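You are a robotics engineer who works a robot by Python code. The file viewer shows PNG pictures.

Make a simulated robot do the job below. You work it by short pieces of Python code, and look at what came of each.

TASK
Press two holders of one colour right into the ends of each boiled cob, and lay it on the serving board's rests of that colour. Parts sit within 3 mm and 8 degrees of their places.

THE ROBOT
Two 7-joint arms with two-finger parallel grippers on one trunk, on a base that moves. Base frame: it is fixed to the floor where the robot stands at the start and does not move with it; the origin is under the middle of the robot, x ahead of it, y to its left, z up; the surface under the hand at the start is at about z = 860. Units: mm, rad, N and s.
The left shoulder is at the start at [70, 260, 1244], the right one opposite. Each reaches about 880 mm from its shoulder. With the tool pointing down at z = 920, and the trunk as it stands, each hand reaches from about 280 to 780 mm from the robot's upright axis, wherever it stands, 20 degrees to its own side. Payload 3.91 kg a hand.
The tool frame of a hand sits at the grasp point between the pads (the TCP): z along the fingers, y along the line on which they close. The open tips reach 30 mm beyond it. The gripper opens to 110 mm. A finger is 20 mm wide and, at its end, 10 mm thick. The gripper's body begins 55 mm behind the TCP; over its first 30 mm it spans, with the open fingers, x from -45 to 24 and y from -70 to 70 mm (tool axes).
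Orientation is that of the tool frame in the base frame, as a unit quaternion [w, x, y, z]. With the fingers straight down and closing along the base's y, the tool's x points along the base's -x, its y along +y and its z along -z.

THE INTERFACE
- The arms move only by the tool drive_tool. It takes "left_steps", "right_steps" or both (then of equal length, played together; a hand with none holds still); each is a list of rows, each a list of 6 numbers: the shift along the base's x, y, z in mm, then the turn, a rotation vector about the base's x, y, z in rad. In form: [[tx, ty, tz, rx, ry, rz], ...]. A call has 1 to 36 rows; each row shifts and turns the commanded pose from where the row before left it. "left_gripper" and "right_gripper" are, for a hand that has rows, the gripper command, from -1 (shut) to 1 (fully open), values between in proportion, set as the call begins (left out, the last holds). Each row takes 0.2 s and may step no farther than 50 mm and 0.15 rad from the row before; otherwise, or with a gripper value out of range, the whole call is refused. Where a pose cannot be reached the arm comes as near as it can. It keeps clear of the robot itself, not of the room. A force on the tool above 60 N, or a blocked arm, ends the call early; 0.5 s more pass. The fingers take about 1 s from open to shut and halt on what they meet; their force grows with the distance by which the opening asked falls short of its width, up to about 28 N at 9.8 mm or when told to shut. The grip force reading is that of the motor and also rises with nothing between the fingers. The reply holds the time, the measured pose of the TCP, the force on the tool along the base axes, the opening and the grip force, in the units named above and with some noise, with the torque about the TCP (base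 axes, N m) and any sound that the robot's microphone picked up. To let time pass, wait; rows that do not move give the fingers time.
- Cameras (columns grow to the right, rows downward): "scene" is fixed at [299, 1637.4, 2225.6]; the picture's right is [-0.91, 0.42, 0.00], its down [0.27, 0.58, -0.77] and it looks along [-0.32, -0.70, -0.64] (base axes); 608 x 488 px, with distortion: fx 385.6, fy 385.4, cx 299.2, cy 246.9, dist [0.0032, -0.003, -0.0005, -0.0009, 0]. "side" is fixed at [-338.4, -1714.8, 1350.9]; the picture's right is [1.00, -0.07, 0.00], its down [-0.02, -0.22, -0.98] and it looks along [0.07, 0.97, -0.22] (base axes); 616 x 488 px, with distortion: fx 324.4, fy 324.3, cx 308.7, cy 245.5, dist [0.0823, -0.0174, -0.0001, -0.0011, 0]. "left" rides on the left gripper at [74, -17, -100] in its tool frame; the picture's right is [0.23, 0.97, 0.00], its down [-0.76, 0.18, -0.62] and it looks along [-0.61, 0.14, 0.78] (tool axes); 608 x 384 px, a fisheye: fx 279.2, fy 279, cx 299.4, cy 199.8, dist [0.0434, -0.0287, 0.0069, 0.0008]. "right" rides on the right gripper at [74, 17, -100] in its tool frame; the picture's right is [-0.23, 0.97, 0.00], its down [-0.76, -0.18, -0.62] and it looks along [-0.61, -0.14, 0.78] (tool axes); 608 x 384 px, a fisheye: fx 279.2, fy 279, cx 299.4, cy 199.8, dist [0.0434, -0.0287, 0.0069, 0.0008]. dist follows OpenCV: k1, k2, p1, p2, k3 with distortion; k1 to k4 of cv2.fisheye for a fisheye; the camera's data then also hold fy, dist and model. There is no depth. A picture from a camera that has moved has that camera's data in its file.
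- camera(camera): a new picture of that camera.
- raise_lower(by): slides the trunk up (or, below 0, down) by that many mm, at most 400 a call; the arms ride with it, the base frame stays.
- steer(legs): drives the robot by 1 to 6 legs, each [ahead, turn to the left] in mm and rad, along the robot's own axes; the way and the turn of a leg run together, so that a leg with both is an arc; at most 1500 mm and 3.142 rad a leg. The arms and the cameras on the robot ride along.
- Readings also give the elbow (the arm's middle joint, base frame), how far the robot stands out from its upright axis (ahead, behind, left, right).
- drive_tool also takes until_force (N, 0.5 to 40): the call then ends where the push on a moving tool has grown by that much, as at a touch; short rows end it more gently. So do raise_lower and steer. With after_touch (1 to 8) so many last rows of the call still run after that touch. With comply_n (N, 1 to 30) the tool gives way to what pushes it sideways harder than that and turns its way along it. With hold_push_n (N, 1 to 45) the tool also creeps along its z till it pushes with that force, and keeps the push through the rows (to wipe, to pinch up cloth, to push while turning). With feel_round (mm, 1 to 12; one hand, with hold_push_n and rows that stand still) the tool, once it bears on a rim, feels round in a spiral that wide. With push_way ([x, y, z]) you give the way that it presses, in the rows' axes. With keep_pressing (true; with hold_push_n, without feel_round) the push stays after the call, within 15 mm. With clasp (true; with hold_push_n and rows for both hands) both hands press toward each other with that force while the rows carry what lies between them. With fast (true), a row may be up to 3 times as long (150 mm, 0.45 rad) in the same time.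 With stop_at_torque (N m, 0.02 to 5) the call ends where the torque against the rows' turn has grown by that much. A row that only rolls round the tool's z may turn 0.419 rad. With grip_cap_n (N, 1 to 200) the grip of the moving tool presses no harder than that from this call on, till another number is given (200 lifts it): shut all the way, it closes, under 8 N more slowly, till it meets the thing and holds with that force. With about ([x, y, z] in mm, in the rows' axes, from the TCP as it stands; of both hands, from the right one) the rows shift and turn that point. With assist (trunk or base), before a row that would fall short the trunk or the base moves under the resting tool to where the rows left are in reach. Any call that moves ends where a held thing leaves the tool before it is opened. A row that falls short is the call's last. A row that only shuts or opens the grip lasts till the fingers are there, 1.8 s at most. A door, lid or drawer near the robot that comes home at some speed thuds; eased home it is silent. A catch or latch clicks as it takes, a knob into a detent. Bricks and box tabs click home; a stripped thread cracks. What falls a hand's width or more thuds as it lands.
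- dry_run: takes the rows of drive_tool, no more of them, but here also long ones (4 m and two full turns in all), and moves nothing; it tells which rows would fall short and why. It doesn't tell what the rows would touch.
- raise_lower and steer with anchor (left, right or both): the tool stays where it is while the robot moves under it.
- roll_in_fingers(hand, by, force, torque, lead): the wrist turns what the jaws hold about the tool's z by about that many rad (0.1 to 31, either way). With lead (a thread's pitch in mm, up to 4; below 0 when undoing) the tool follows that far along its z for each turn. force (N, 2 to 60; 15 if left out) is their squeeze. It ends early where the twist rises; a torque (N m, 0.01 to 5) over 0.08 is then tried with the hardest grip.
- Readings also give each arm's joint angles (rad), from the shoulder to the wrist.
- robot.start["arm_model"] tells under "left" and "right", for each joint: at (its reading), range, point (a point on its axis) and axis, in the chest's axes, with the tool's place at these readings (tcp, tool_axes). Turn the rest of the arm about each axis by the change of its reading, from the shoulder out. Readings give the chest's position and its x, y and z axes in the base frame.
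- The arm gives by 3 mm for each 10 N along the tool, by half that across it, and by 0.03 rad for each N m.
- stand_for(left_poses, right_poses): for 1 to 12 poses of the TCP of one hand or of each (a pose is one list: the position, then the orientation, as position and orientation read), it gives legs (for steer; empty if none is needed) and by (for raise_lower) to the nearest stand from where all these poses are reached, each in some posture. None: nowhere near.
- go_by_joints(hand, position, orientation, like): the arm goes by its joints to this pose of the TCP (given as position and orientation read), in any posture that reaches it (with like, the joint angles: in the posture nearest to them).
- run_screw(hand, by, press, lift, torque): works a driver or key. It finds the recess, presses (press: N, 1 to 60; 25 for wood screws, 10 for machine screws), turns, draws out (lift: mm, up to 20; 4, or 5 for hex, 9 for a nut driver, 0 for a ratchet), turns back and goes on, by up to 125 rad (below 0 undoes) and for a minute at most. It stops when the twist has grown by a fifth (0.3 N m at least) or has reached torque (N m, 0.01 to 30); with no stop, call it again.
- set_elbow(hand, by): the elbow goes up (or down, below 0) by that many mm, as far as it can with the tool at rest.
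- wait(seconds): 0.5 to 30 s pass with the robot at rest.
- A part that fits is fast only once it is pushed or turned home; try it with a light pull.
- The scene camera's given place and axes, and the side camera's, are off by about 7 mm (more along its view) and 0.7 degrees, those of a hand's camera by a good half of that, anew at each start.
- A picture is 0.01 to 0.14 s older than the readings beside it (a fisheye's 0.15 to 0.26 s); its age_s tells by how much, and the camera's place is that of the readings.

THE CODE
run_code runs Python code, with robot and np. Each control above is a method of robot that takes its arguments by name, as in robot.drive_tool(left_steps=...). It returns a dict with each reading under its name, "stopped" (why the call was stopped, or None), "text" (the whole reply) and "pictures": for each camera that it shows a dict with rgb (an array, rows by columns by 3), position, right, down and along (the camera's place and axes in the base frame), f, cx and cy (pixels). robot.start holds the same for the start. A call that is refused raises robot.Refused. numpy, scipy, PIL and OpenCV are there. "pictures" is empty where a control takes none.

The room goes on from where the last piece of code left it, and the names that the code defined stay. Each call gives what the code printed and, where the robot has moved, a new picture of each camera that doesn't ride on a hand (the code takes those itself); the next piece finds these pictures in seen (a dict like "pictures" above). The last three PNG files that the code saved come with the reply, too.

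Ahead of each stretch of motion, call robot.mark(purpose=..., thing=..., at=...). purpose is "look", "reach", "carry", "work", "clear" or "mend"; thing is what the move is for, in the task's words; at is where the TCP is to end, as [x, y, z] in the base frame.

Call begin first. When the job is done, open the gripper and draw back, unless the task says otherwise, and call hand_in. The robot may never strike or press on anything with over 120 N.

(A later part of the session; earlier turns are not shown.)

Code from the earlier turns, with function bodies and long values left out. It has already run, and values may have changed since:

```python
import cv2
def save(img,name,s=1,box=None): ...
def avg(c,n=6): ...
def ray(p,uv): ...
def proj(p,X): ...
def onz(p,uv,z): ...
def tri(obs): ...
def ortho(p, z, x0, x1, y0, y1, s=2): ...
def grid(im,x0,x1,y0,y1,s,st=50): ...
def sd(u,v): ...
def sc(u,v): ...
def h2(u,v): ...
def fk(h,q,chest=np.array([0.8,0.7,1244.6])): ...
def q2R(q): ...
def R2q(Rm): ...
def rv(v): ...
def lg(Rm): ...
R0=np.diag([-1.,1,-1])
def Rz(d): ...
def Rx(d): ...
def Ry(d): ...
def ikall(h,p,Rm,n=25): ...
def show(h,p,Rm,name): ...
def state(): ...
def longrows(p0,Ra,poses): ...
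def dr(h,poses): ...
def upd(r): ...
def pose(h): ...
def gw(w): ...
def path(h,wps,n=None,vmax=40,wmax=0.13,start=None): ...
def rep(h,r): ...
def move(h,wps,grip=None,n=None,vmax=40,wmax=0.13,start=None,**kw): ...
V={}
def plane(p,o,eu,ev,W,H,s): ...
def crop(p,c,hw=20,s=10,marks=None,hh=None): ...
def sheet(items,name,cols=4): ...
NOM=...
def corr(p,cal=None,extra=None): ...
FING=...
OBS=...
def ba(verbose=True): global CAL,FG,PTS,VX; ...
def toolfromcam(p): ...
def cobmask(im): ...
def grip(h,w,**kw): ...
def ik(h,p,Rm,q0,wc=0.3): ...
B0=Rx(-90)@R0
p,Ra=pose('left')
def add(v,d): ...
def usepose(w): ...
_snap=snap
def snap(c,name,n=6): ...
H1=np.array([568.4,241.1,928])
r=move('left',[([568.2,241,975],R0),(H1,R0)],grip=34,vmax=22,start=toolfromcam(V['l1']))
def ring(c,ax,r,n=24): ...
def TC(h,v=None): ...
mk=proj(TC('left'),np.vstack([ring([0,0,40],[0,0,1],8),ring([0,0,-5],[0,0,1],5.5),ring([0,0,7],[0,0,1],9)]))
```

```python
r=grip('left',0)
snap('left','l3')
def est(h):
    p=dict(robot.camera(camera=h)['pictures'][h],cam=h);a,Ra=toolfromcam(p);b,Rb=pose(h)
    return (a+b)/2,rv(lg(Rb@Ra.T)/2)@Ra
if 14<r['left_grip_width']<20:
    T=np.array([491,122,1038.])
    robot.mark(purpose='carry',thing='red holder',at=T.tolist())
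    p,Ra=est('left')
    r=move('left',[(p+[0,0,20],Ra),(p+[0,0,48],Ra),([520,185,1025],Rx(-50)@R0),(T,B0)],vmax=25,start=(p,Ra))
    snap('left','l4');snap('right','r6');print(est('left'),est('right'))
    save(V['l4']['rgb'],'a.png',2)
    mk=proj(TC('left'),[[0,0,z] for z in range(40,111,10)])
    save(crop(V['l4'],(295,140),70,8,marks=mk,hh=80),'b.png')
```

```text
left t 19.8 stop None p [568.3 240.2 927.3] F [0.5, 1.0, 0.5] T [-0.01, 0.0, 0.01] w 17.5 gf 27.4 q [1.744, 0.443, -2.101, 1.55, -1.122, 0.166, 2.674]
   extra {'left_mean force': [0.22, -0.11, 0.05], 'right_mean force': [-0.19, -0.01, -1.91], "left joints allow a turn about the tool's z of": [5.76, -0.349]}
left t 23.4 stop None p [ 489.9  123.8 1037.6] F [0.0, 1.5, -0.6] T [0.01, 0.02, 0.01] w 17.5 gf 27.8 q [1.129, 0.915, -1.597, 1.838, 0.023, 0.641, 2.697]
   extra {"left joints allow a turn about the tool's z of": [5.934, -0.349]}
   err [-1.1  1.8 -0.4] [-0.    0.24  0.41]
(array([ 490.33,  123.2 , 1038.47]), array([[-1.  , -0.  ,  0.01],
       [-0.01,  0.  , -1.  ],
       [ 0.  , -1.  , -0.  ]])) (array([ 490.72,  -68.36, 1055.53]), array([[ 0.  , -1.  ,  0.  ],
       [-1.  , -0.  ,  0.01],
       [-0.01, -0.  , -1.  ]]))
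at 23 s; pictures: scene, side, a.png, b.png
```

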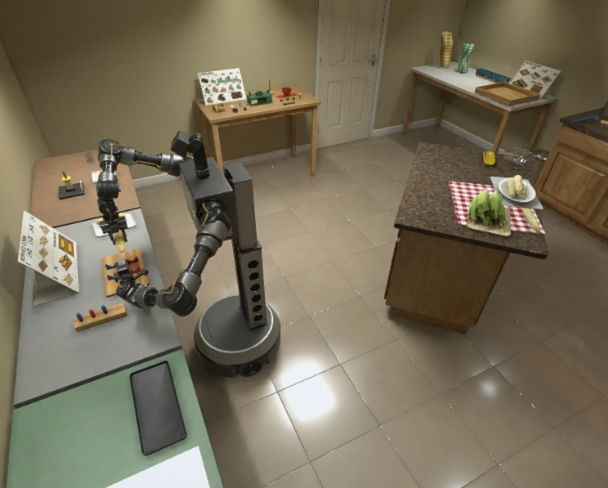

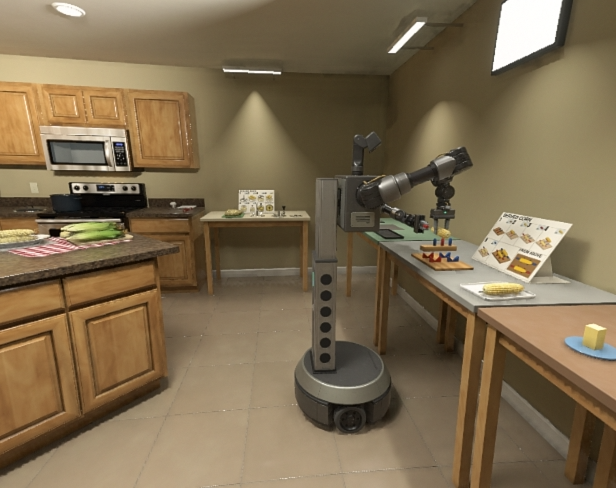

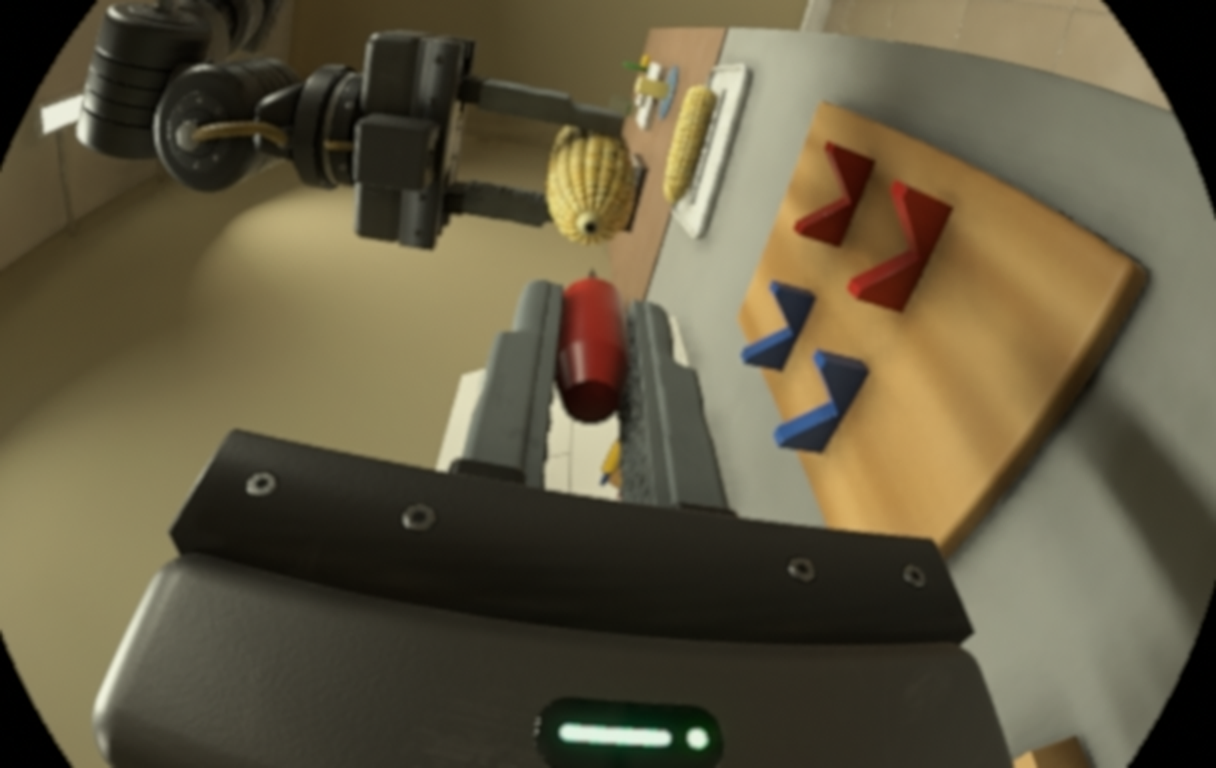

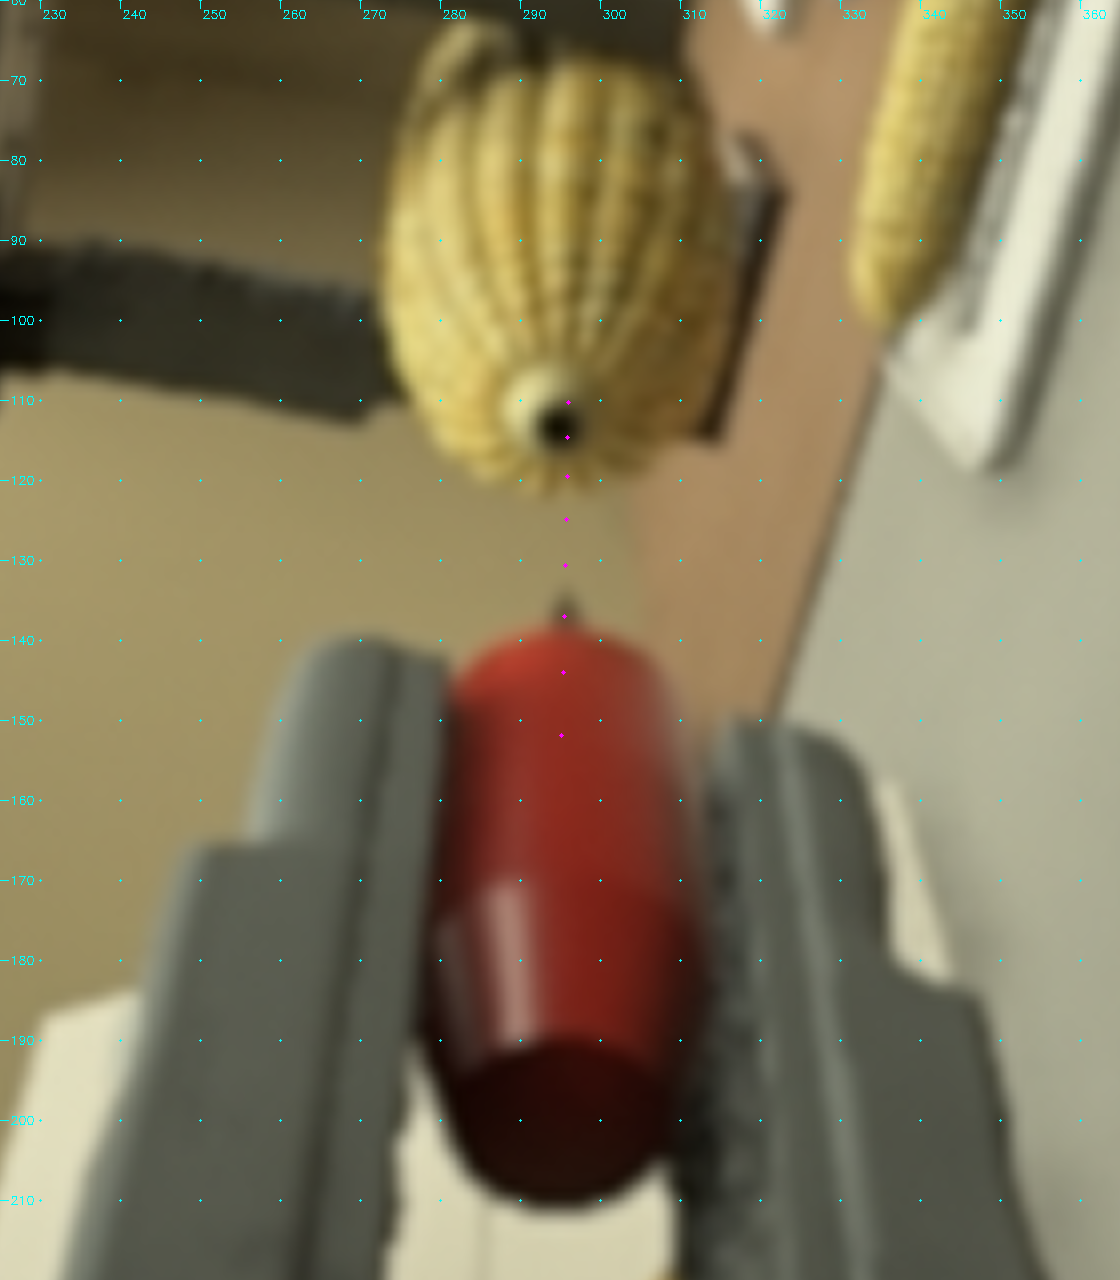

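```python
def onplane(p,uv,o,n):
    d=ray(p,uv);t=((np.array(o)-p['position'])@n)/(d@n);return p['position']+d*t[:,None]
def cobaxis(v,zc=18,xs=range(-70,66,10),pr=True):
    o=ortho(TC('right',v),zc,-100,100,-50,50,4);hsv=cv2.cvtColor(o,cv2.COLOR_RGB2HSV)
    m=(cobmask(o)>40)&(hsv[...,0]>=19)&(hsv[...,0]<32);ys=50-np.arange(o.shape[1])/4;rows=[]
    for x in xs:
        k=m[int((100-x)*4)]&(abs(ys)<26)
        if k.any(): rows.append((x,(ys[k].max()+ys[k].min())/2,ys[k].max()-ys[k].min()))
    if pr: print(np.array(rows).T)
    return grid(o,-100,100,-50,50,4,10)
save(np.hstack([cobaxis('r4',xs=range(-50,66,10)),cobaxis('r6',pr=False)]),'a.png')
tl=TC('left')
print('top disc',onz(tl,(294,200.3),-6.3),'front edge',onz(tl,(295.3,138.5),39.5),'spike',onplane(tl,(295.6,134),[0.3,0,0],np.array([1,0,0.])))
pl,Rl=est('left');pr_,Rr=est('right')
Lc=corr(V['l4'])
for xt in [-90,-91.5,-93]:
    X=onplane(Lc,(294.7,113.2),pr_+Rr@[xt,0,0],Rr[:,0])[0]
    print(xt,X,'in right',Rr.T@(X-pr_),'in left',Rl.T@(X-pl))
mk=proj(Lc,[pr_+Rr@[x,y,z] for x in (-9.5,9.5) for y in (-21.2,21.2,-31.2,31.2) for z in (30,0)])
save(crop(V['l4'],(280,85),50,10,marks=mk,hh=45),'b.png')
save(crop(V['l4'],(470,160),110,5,hh=120),'c.png')
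```

```text
[[-50.   -40.   -30.   -20.   -10.     0.    10.    20.    30.    40.
   50.    60.  ]
 [  0.12   0.75   0.25   2.12  -2.38  -1.38  -0.38  -0.5   -0.62  -0.88
   -0.62  -0.62]
 [ 36.25  37.    38.    34.75  31.75  35.25  42.25  43.    42.75  41.75
   41.75  39.25]]
top disc [[ 0.76 -0.26 -6.3 ]] front edge [[ 8.69 -1.89 39.5 ]] spike [[ 0.3   0.01 63.98]]
-90 [ 490.51   21.74 1039.49] in right [-90.    -0.17  16.61] in left [  0.45  -1.07 101.46]
-91.5 [ 489.94   23.23 1039.6 ] in right [-91.5    0.39  16.5 ] in left [ 1.   -1.18 99.96]
-93 [ 489.37   24.73 1039.72] in right [-93.     0.95  16.4 ] in left [ 1.56 -1.29 98.46]
at 23 s; pictures: a.png, b.png, c.png
```

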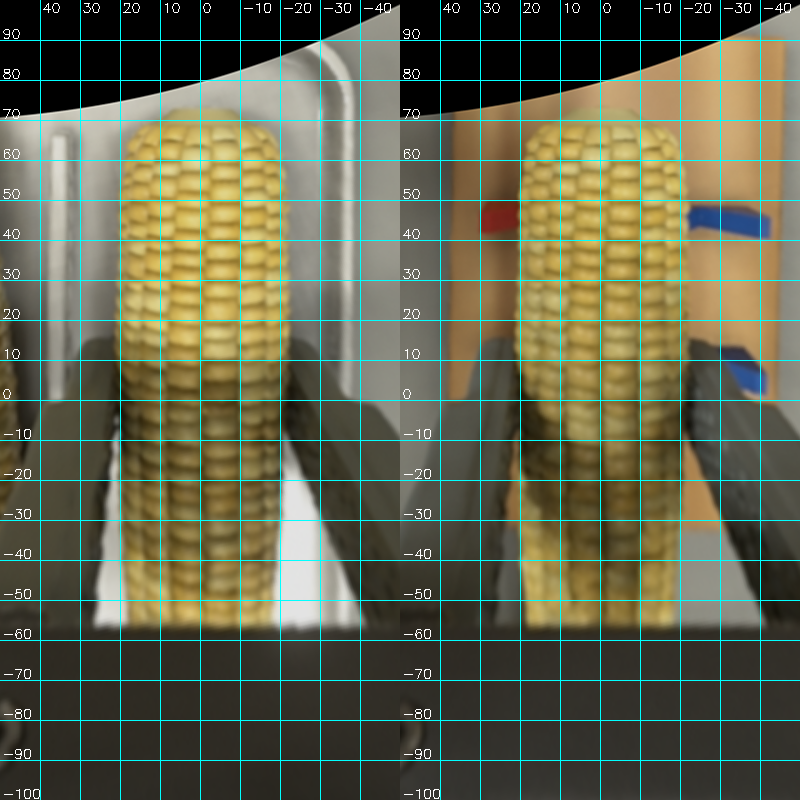

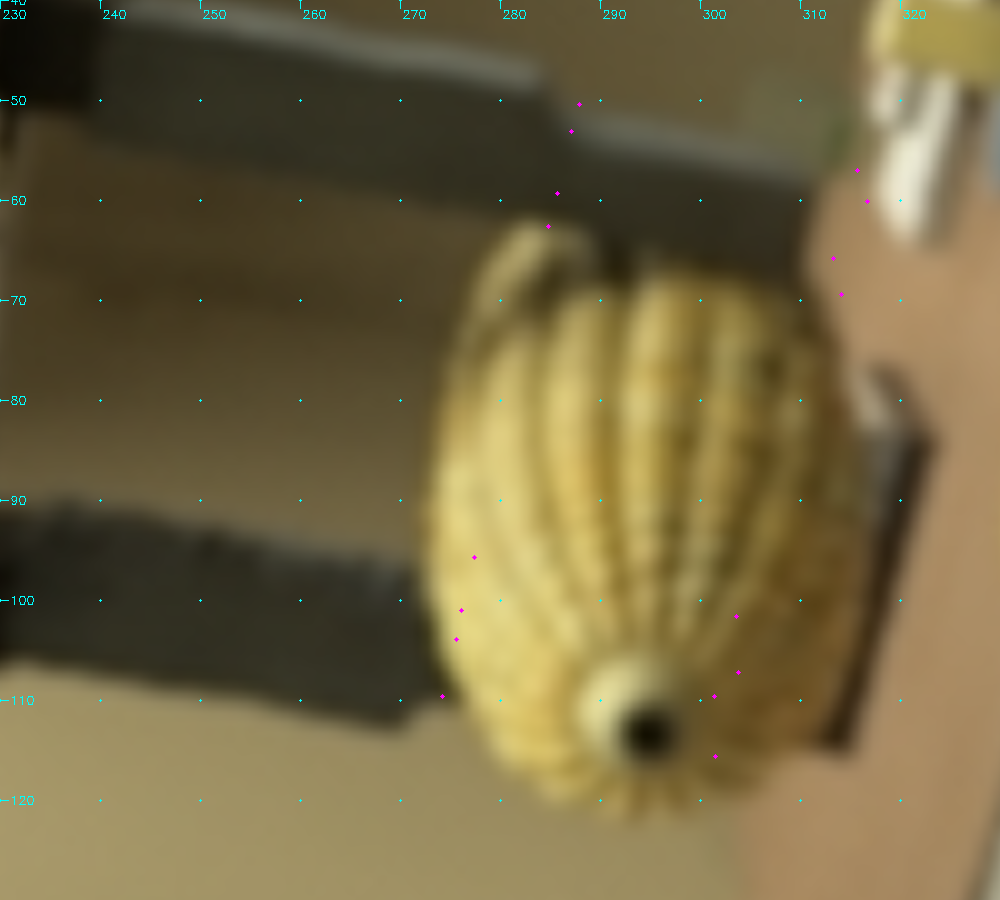

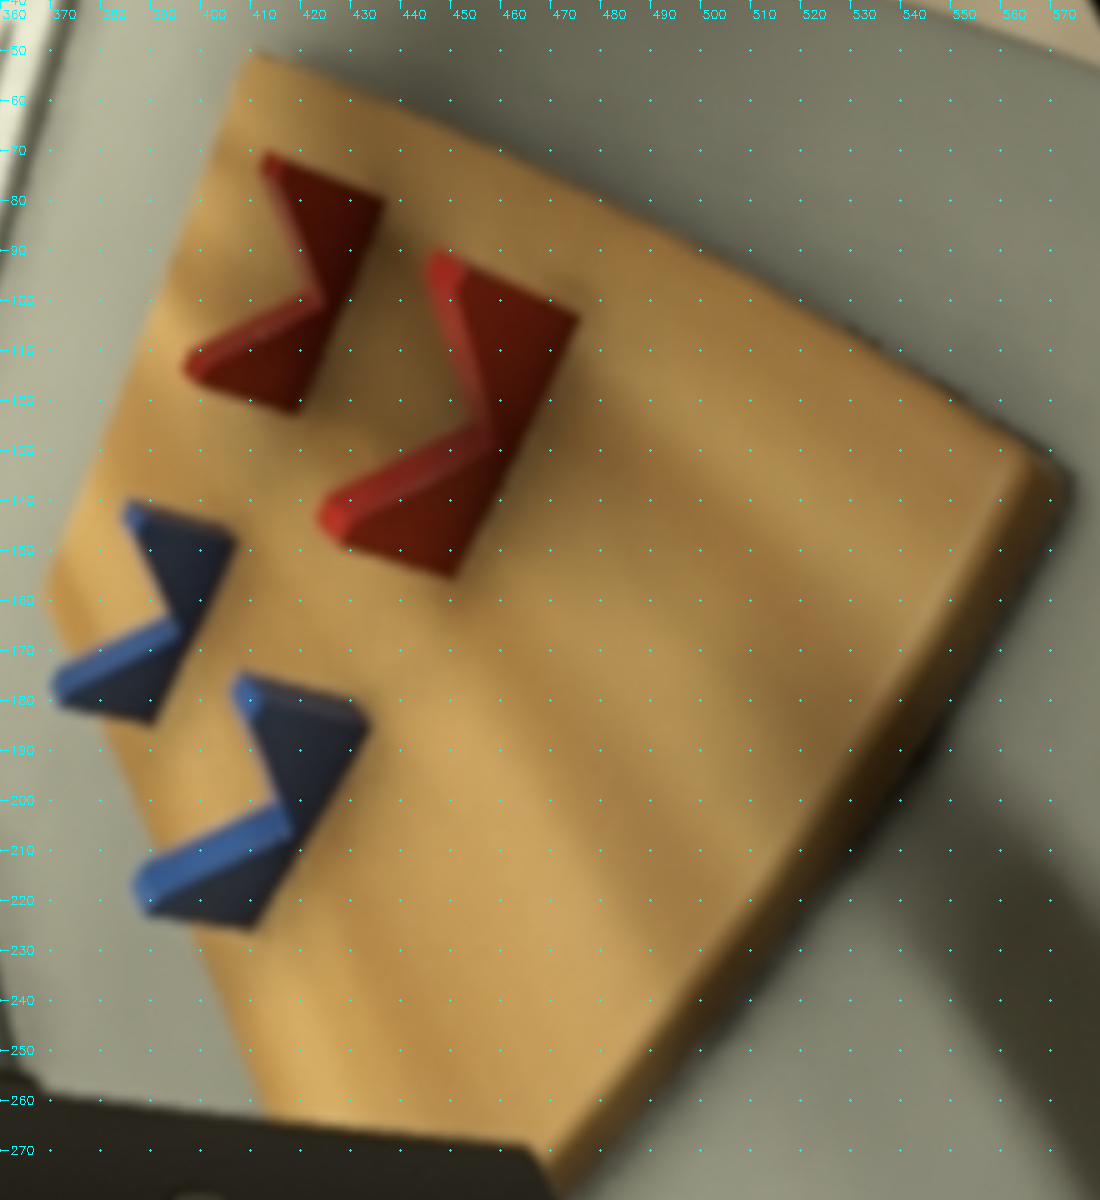

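```python
add('l4',{'bNR':(410.8,49.7),'bNL':(567,130.5),'bFR':(368.5,158),'rRN+t':(416,70.8),'rRN+b':(437.2,80),'rRF+b':(419.5,123.5),'rLN+b':(476.3,103.3),'rLF+b':(450.7,156),'uRN+b':(407.7,147.7),'uRF+b':(390.5,185.5),'uLN+b':(434.5,184.7),'uLF+b':(410.5,226.5),'uLF+t':(389.3,223.3),'uLF-t':(386,217)})
add('left0',{'rLN+b':(33.4,79.2),'rRN+b':(10.8,80.2),'rRF+b':(15.6,105.8)})
def lin(h,d,n,**kw):
    d=np.array(d,float);w=np.ones(n)
    if n>2: w[0]=w[-1]=0.5
    rows=[list(np.r_[d*k/w.sum(),0,0,0]) for k in w]+[[0]*6]*kw.pop('still',0)
    r=upd(robot.drive_tool(**{h+'_steps':rows},**kw));both(r);return r
def both(r):
    print('t',r['t'],'stop:',r['stopped'],{k:v for k,v in r.items() if k not in robot.start and 'allow' not in k})
    for h in ['left','right']: print('  ',h,r[h+'_position'],'F',r[h+'_ft_force'],'T',r[h+'_torque'],'w',r[h+'_grip_width'])
d=Rl@[0.5,-1.2,32]
robot.mark(purpose='carry',thing='red holder',at=(pl+d).tolist())
r=lin('left',d,4)
snap('left','l5');print(est('left')[0],est('right')[0])
mk=proj(TC('left'),[[0.5,0,z] for z in range(40,81,10)])
save(crop(V['l5'],(295,125),45,10,marks=mk,hh=45),'b.png')
```

```text
t 24.5 stop: None {}
   left [491.2, 90.8, 1039.0] F [-0.3, 0.4, -0.2] T [0.03, -0.02, 0.01] w 17.5
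   right [491.2, -68.8, 1054.9] F [-0.7, 0.6, -1.7] T [0.0, 0.01, -0.02] w 42.3
[ 491.18   90.82 1040.11] [ 490.71  -68.41 1055.53]
at 25 s; pictures: scene, side, b.png
```

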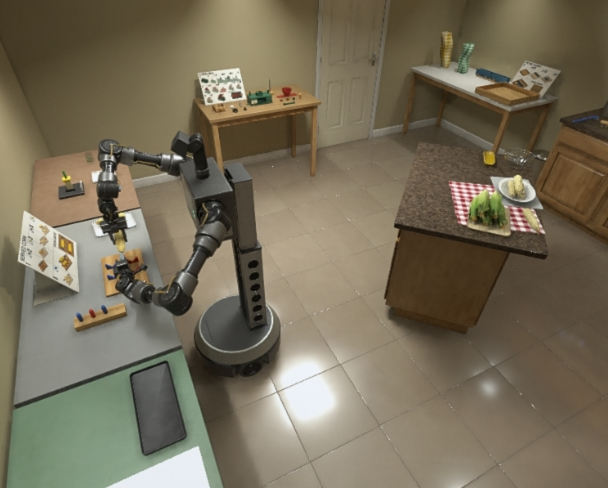

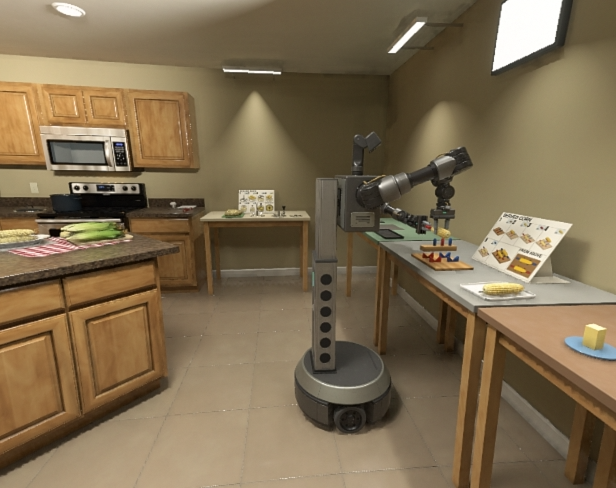

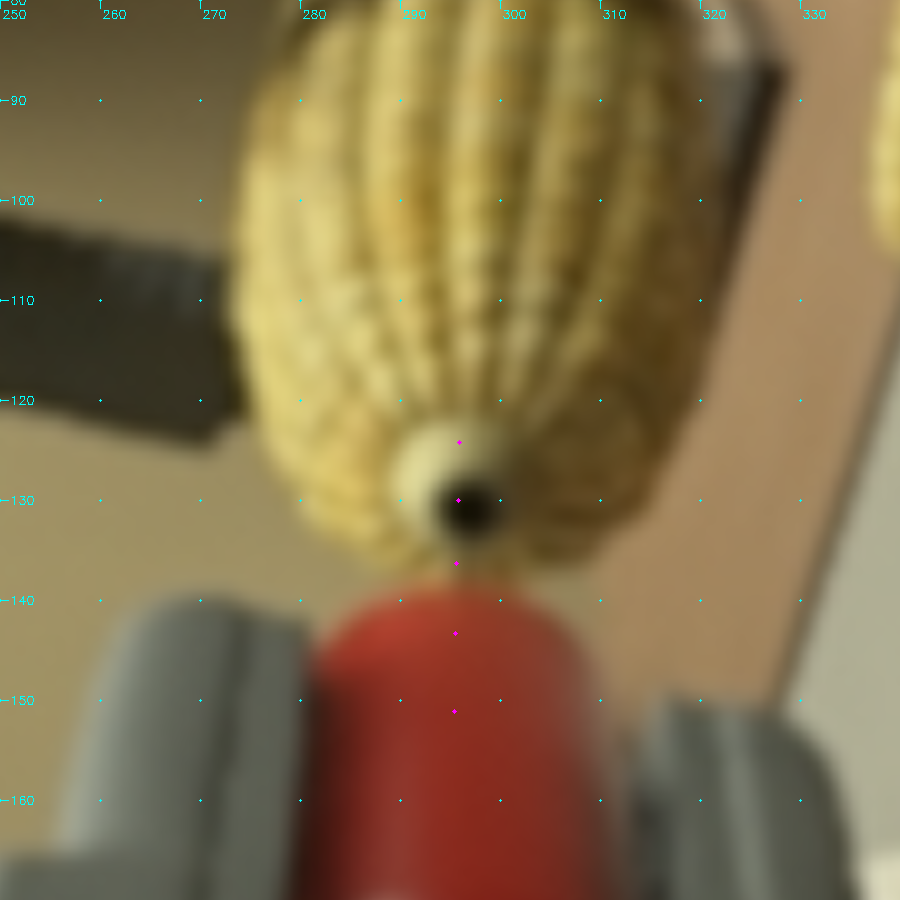

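```python
robot.mark(purpose='work',thing='red holder',at=[491,62,1039.5])
rows=[[0,-2.5,-0.6,0,0,0]]+[[0,-2.5,0,0,0,0]]*10
r=upd(robot.drive_tool(left_steps=rows,until_force=7));both(r);print(r['text'][:400])
snap('left','l6');snap('right','r7');print(est('left')[0],est('right')[0])
save(crop(V['l6'],(295,150),60,7,marks=mk,hh=70),'b.png')
def shift(a,b,box):
    u0,v0,u1,v1=box
    A=cv2.cvtColor(V[a]['rgb'],cv2.COLOR_RGB2GRAY).astype(np.float32);B=cv2.cvtColor(V[b]['rgb'],cv2.COLOR_RGB2GRAY).astype(np.float32)
    A=A-cv2.GaussianBlur(A,(0,0),6);B=B-cv2.GaussianBlur(B,(0,0),6)
    m=25;B=cv2.copyMakeBorder(B,m,m,m,m,cv2.BORDER_CONSTANT,value=0)
    c=cv2.matchTemplate(B[v0:v1+2*m,u0:u1+2*m],A[v0:v1,u0:u1],cv2.TM_CCOEFF_NORMED)
    c=cv2.resize(c,None,fx=10,fy=10,interpolation=cv2.INTER_CUBIC);j,i=np.unravel_index(c.argmax(),c.shape)
    return round((i+.5)/10-.5-m,1),round((j+.5)/10-.5-m,1),round(float(c.max()),2)
print('cob shift',shift('r6','r7',(245,30,320,90)),shift('r6','r7',(298,200,345,235)))
```

```text
t 27.3 stop: stopped in row 11 (left hand): the force on the tool changed by as much as was asked; the commanded pose now lies on the row's line, as far along as the tool got {'stopped in row 11 (left hand)': "the force on the tool changed by as much as was asked; the commanded pose now lies on the row's line, as far along as the tool got"}
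   left [490.0, 68.9, 1038.6] F [1.5, -1.2, -0.7] T [0.06, 0.0, 0.04] w 17.5
   right [492.1, -70.0, 1056.3] F [-1.1, 1.7, -1.6] T [0.06, 0.0, 0.09] w 42.4
t: 27.3
left_position: [490.0, 68.9, 1038.6]
left_orientation: [0.001, -0.006, 0.71, -0.704]
left_ft_force: [1.5, -1.2, -0.7]
left_torque: [0.06, 0.0, 0.04]
left_grip_width: 17.5
left_grasp_force: 27.8
left_joint angles: [1.121, 0.806, -1.573, 1.857, -0.003, 0.506, 2.693]
left_elbow: [324.8, 509.8, 1117.7]
right_position: [492.1, -70.0, 1056.3]
right_orientation: [-0.005, 0.71, -0.704, -0.002]
rig
[ 490.53   69.71 1039.29] [ 492.28  -70.16 1056.2 ]
cob shift (np.float64(0.2), np.float64(-0.1), 1.0) (np.float64(0.1), np.float64(-0.1), 0.99)
at 27 s; pictures: scene, side, b.png
```

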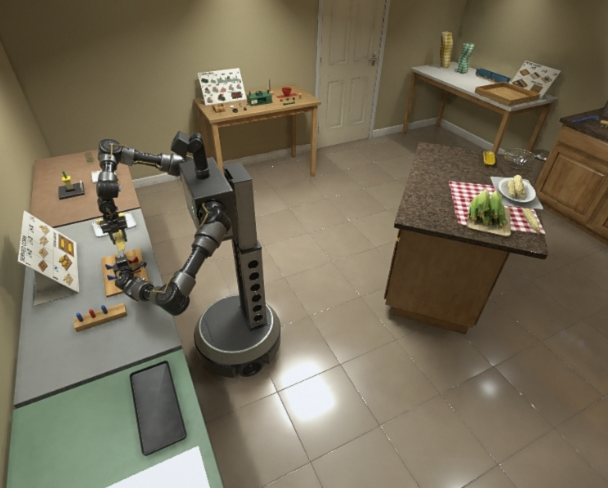

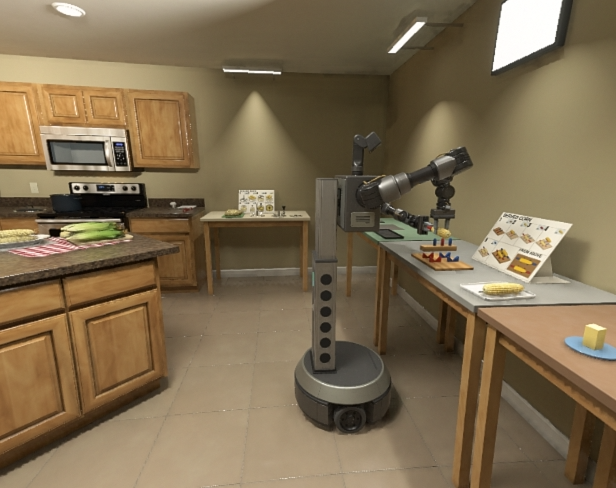

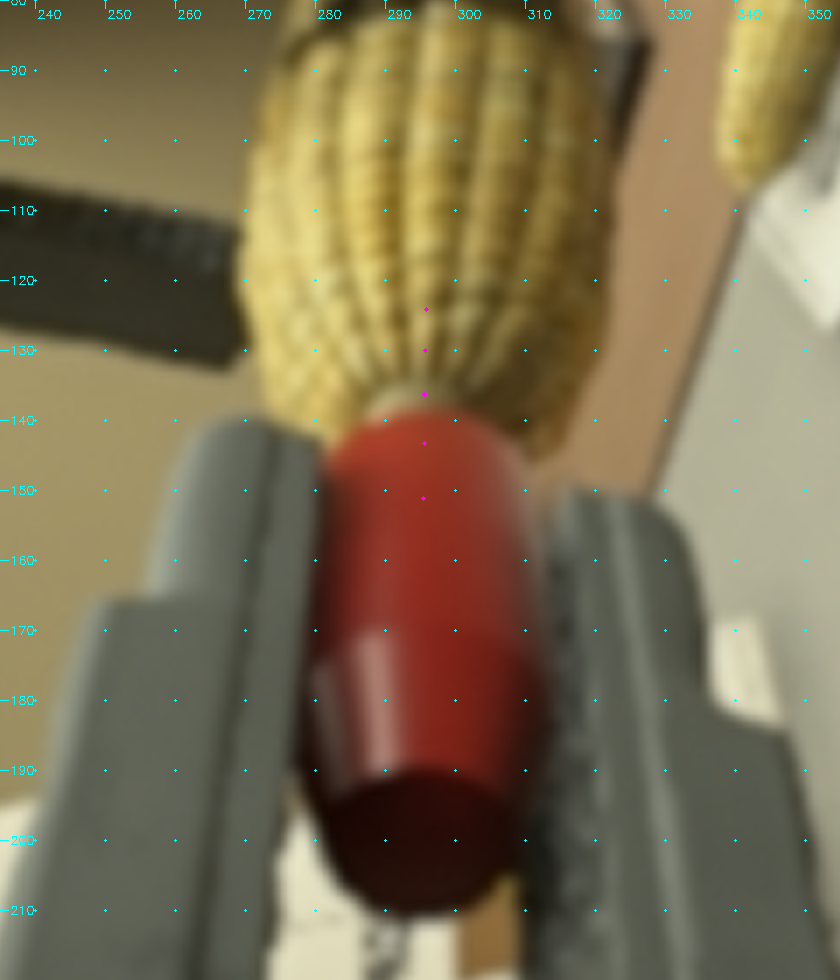

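```python
def rel():
    pl,Rl=est('left');pr_,Rr=est('right')
    f=Rr.T@(pl+Rl@[0,0,39.5]-pr_)
    print('   L',pl,'R',pr_,'holder face in right tool',f,'axis',Rr.T@Rl[:,2]*57.3);return f
def slips(a='l4',b='r6'):
    snap('left','lt');snap('right','rt')
    print('   holder shift',*shift(a,'lt',(282,172,308,214)),'| cob shift',*shift(b,'rt',(245,30,320,90)),*shift(b,'rt',(298,200,345,235)))
rel()
r=lin('left',[0.8,-13,0],7,until_force=25,still=2);rel();slips()
save(crop(V['lt'],(295,150),60,7,marks=mk,hh=70),'b.png')
```

```text
L [ 490.53   69.71 1039.29] R [ 492.28  -70.16 1056.2 ] holder face in right tool [-100.22    0.58   18.18] axis [57.3  -0.15 -0.03]
t 29.2 stop: None {'left_mean force': [0.91, 13.17, -1.69], 'right_mean force': [-0.94, -13.62, -0.59]}
   left [492.3, 61.2, 1036.0] F [1.5, 13.8, -1.8] T [0.09, 0.02, 0.02] w 17.5
   right [491.7, -75.8, 1055.8] F [-0.9, -14.0, -1.1] T [-0.13, 0.02, 0.08] w 42.4
   L [ 492.08   61.53 1037.13] R [ 491.5   -76.07 1055.92] holder face in right tool [-98.21  -1.14  18.29] axis [57.3  -0.23  0.37]
   holder shift 0.1 -0.1 0.93 | cob shift 0.1 -0.1 1.0 0.1 0.1 0.99
at 29 s; pictures: scene, side, b.png
```

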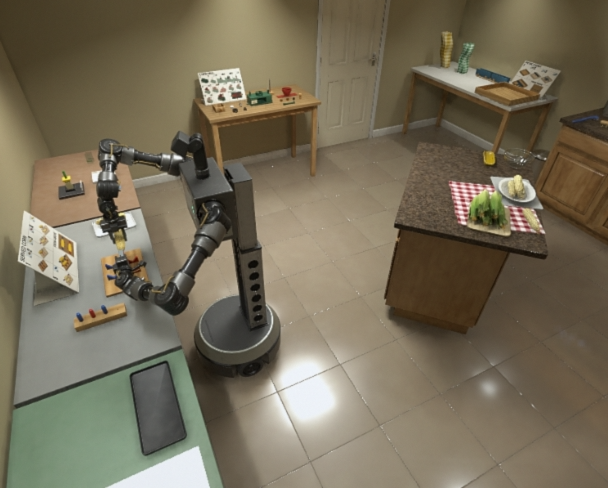

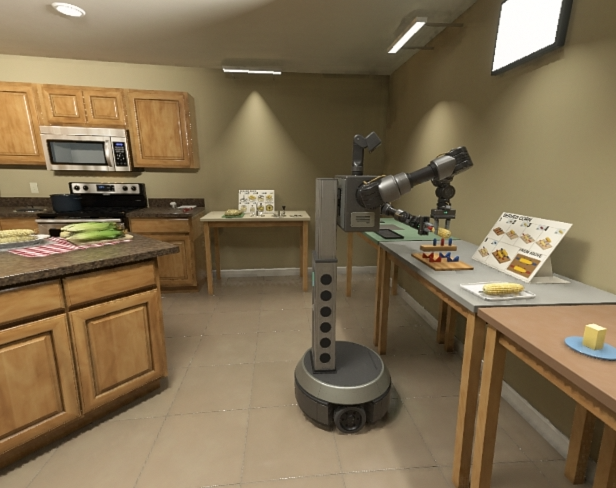

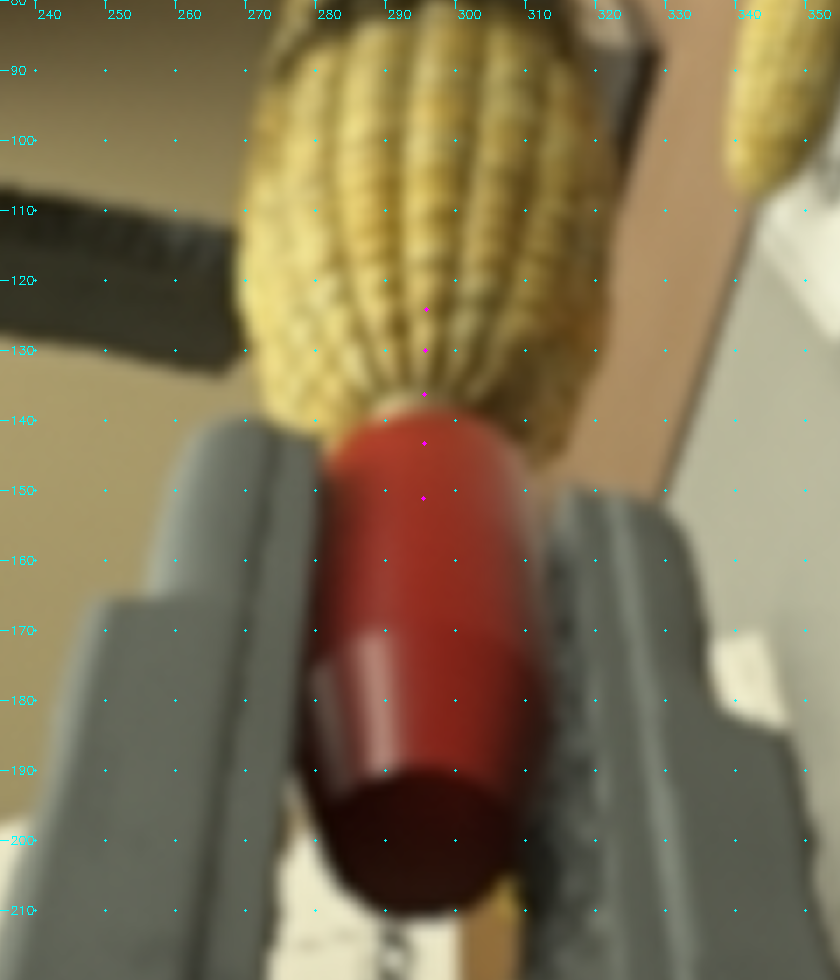

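```python
V['l7']=V['lt']
r=lin('left',[0.3,-12,-0.7],7,until_force=18,still=2);rel();slips()
print(shift('l7','lt',(235,100,320,134)))
save(crop(V['lt'],(295,150),60,7,marks=mk,hh=70),'b.png')
```

```text
t 31.2 stop: None {'left_mean force': [1.06, 20.51, -2.22], 'right_mean force': [-0.08, -20.92, 0.43], 'heard': 'snap'}
   left [491.4, 52.2, 1037.5] F [1.4, 19.9, -1.7] T [0.03, -0.01, -0.01] w 17.5
   right [492.1, -77.7, 1055.2] F [-0.5, -20.3, -0.3] T [-0.17, 0.01, 0.11] w 42.4
   L [ 491.96   52.77 1037.7 ] R [ 491.74  -77.45 1056.02] holder face in right tool [-90.91  -0.69  17.43] axis [57.3  -0.31  0.68]
   holder shift 0.4 -0.1 0.95 | cob shift 0.1 -0.2 1.0 -0.1 -0.1 0.98
(np.float64(-0.4), np.float64(3.4), 0.93)
at 31 s; pictures: scene, side, b.png
```

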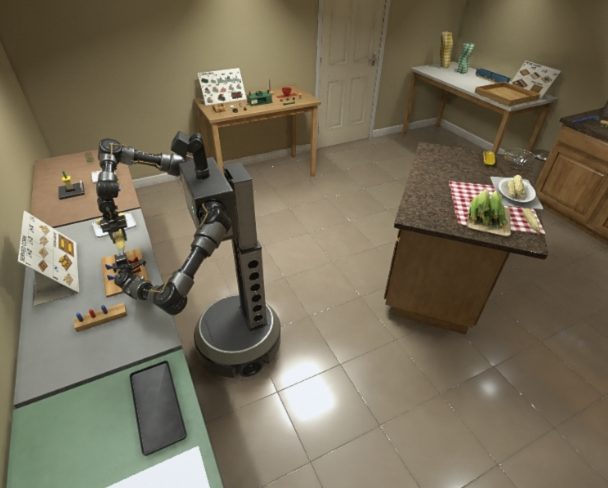

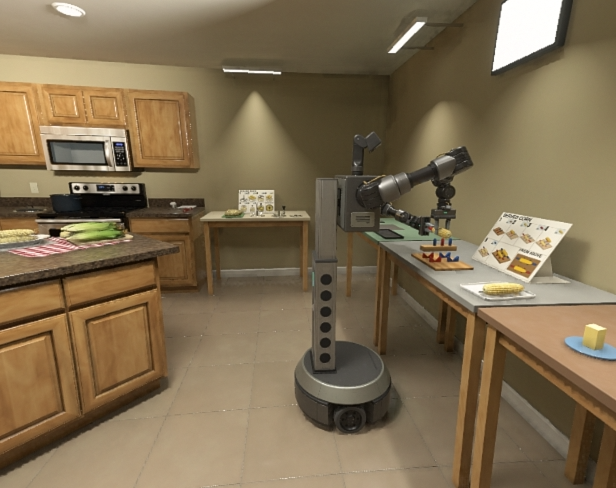

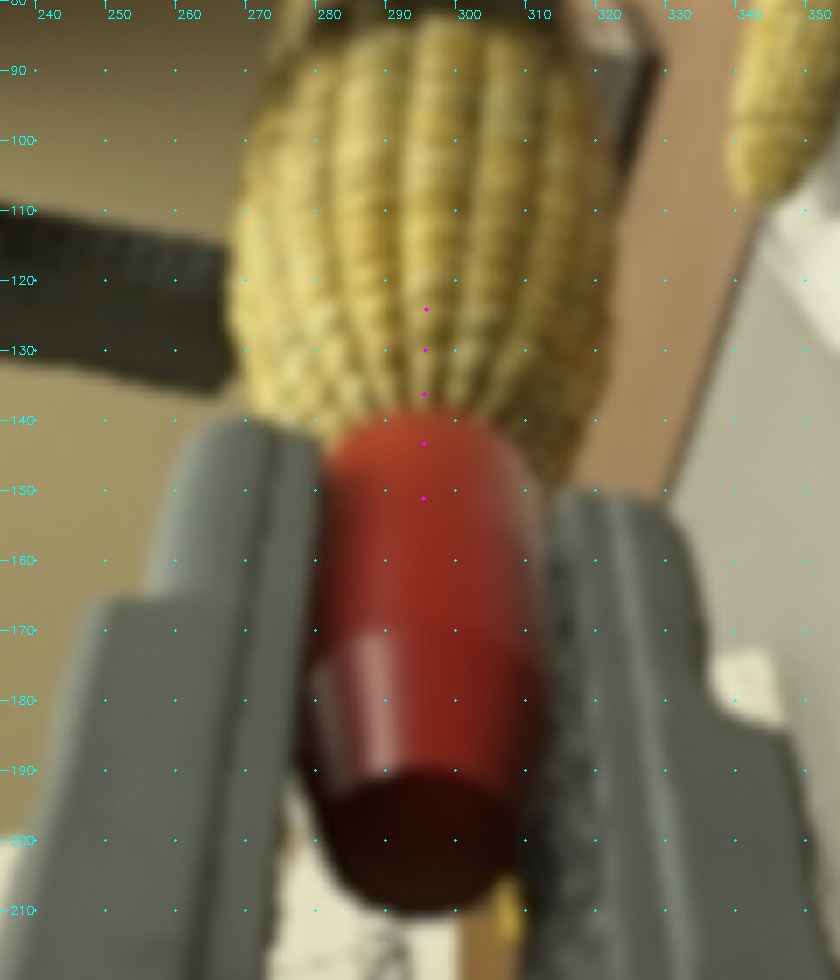

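```python
V['l8']=V['lt']
r=lin('left',[0,18,0],6,still=2);rel();slips()
print(shift('l8','lt',(235,100,320,134)))
```

```text
t 32.9 stop: None {'left_mean force': [0.93, -1.62, -0.56], 'right_mean force': [-0.88, 2.29, -2.22]}
   left [490.4, 62.0, 1037.3] F [0.8, -2.4, 0.4] T [0.08, -0.02, 0.07] w 17.5
   right [490.6, -70.0, 1056.1] F [-1.6, 2.6, -1.8] T [-0.03, 0.03, 0.02] w 42.7
   L [ 491.13   61.86 1038.1 ] R [ 490.48  -70.   1055.88] holder face in right tool [-92.27  -1.52  18.11] axis [57.3   0.1  -0.32]
   holder shift 0.1 -0.1 0.92 | cob shift 0.2 -0.2 1.0 -0.1 0.1 0.99
(np.float64(0.4), np.float64(0.4), 0.98)
at 33 s; pictures: scene, side
```

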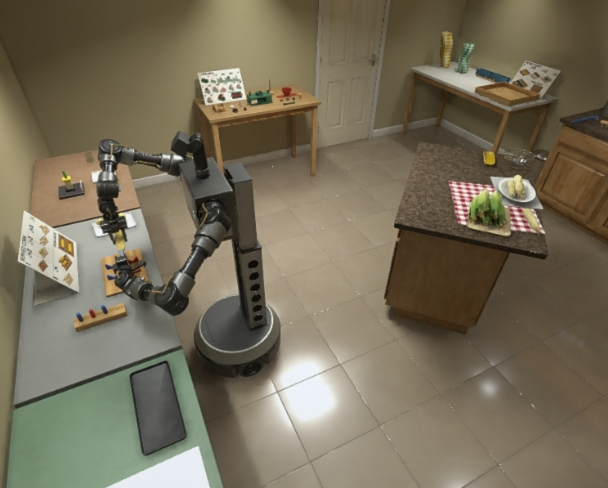

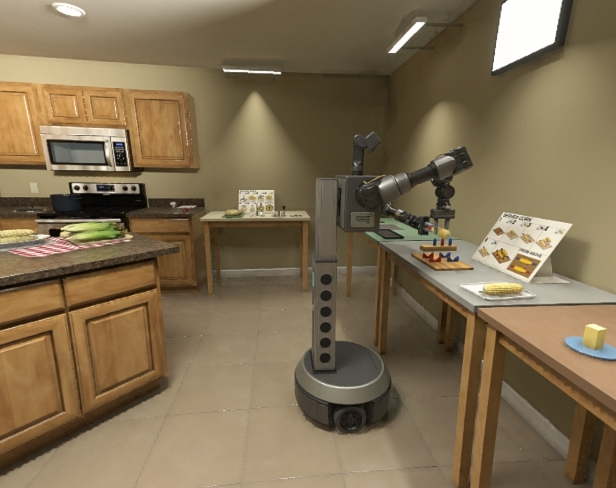

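```python
robot.mark(purpose='clear',thing='red holder',at=[491,120,1038])
r=grip('left',34)
snap('left','l9');snap('right','rt');print(shift('r6','rt',(245,30,320,90)))
def move2(lrows,rrows,**kw):
    n=max(len(lrows),len(rrows));Z=[[0]*6]
    lrows=lrows+Z*(n-len(lrows));rrows=rrows+Z*(n-len(rrows))
    d=robot.dry_run(left_steps=lrows,right_steps=rrows)
    if 'every row' not in d['text']: print(d['text']);raise RuntimeError('short')
    r=upd(robot.drive_tool(left_steps=lrows,right_steps=rrows,**kw));both(r);return r
H3=np.array([668.3,244.2,927.5])
pl,Rl=est('left');pr_,Rr=est('right')
lr=path('left',[(pl+[0,30,0],Rl),(pl+[0,58,0],Rl),([575,205,1030],Rx(-45)@R0),(H3+[0,0,62],R0)],vmax=32,start=(pl,Rl))
rr=[[0]*6]*3+path('right',[([491,-50,1056],Rz(-180)@R0),([491,-50,1056],Rz(-90)@R0)],start=(pr_,Rr),wmax=0.145)
print(len(lr),len(rr))
robot.mark(purpose='reach',thing='second red holder',at=H3.tolist())
r=move2(lr,rr)
snap('left','l10');snap('right','r8');print(est('left'),est('right'),shift('r6','r8',(245,30,320,90)))
save(V['l10']['rgb'],'a.png',2);save(V['r8']['rgb'],'b.png',2)
```

```text
left t 33.7 stop None p [ 490.9   62.8 1037. ] F [-0.7, 0.1, 0.3] T [-0.01, -0.01, 0.02] w 33.4 gf 0.1 q [1.105, 0.789, -1.555, 1.847, -0.009, 0.51, 2.683]
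   extra {'left_mean force': [0.33, -0.96, -0.11], 'right_mean force': [-0.21, 0.96, -2.3], "left joints allow a turn about the tool's z of": [5.934, -0.349]}
(np.float64(0.2), np.float64(-0.2), 1.0)
15 26
t 39.5 stop: None {}
   left [667.8, 242.8, 987.4] F [-0.1, 0.2, 0.5] T [0.0, 0.03, -0.01] w 33.4
   right [489.9, -50.5, 1055.0] F [-0.2, 0.1, -2.7] T [0.06, -0.03, -0.01] w 42.2
(array([667.72, 242.45, 989.06]), array([[-1., -0., -0.],
       [-0.,  1.,  0.],
       [ 0.,  0., -1.]])) (array([ 489.57,  -50.45, 1055.06]), array([[-0.,  1.,  0.],
       [ 1.,  0., -0.],
       [-0.,  0., -1.]])) (np.float64(-1.4), np.float64(1.1), 0.89)
at 40 s; pictures: scene, side, a.png, b.png
```

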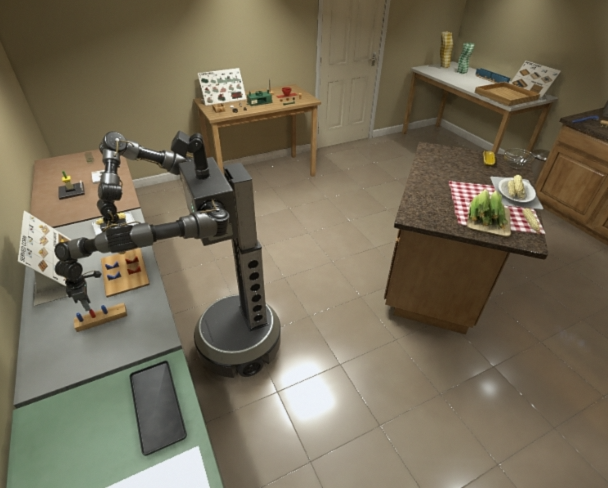

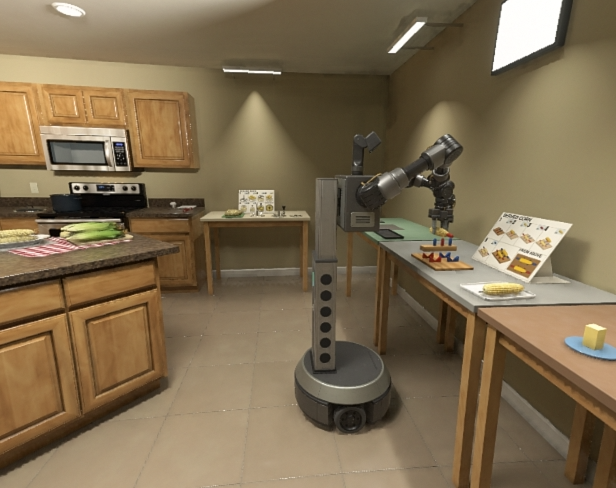

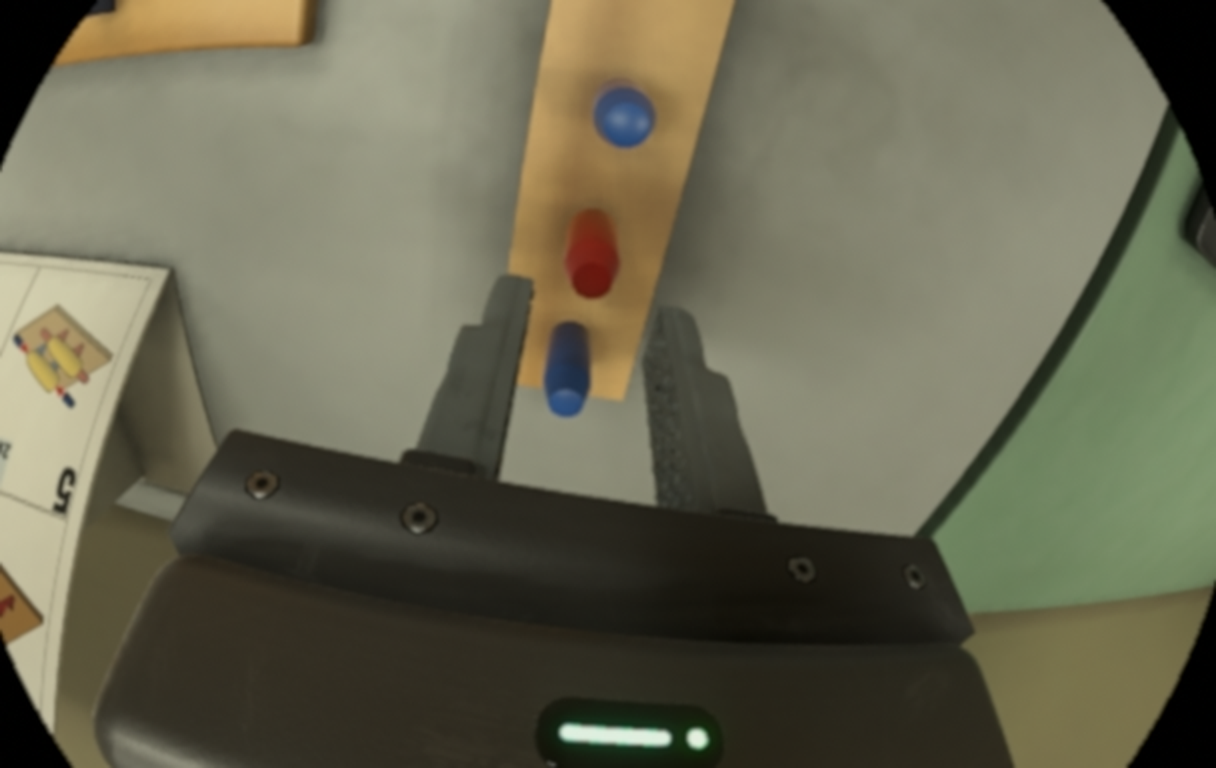

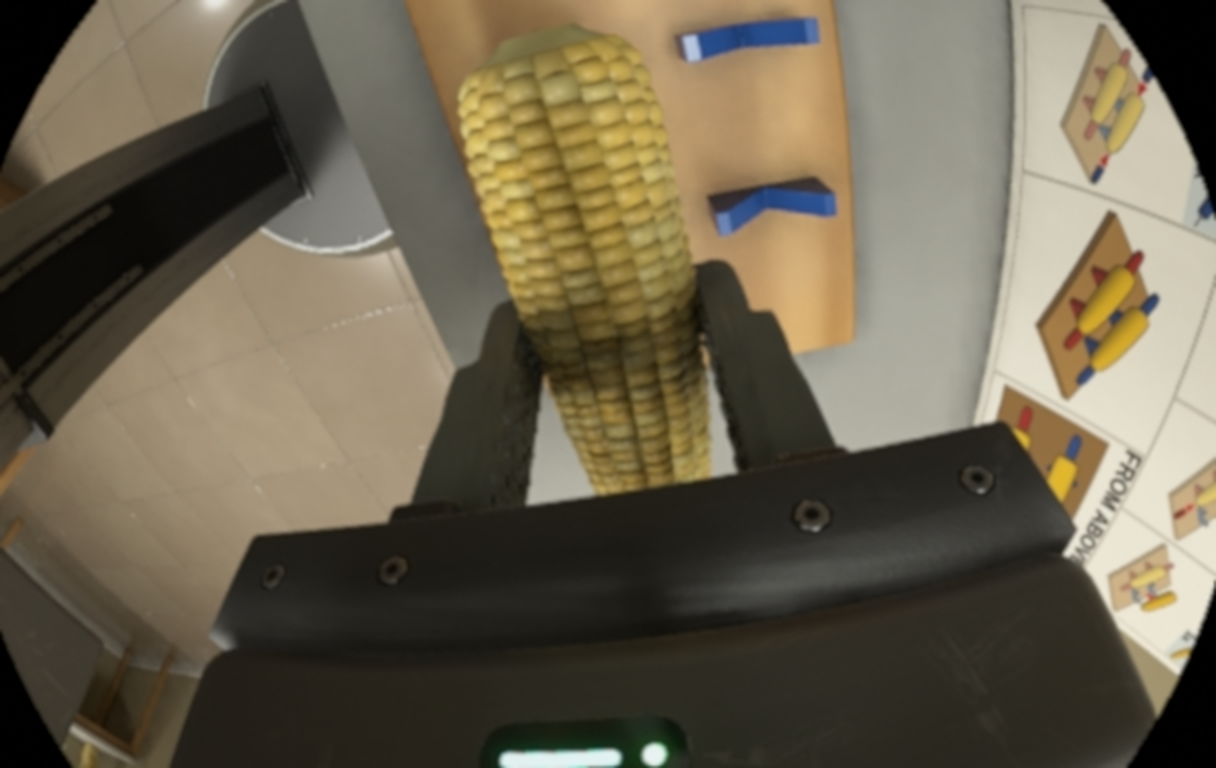

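```python
Lc=corr(V['l10']);pl,Rl=est('left')
mk=proj(Lc,np.vstack([ring(PTS[k],[0,0,1],6.2) for k in ['h2','h3','h4']]))
save(crop(V['l10'],(297,125),45,6,marks=mk,hh=90),'a.png')
X=onz(Lc,(295.3,139.5),933.6)[0];print(X,Rl.T@(X-pl),np.degrees(lg(Rl@R0.T)))
save(crop(V['r8'],(380,90),55,6,hh=90),'b.png')
snap('side','side2');snap('scene','scene2')
sheet([crop(V['side2'],(443,232),25,12),crop(V['scene2'],(122,245),25,12)],'c.png',2)
```

```text
[667.05 242.49 933.6 ] [ 0.41 -0.14 55.46] [0.19 0.27 0.08]
at 40 s; pictures: a.png, b.png, c.png
```

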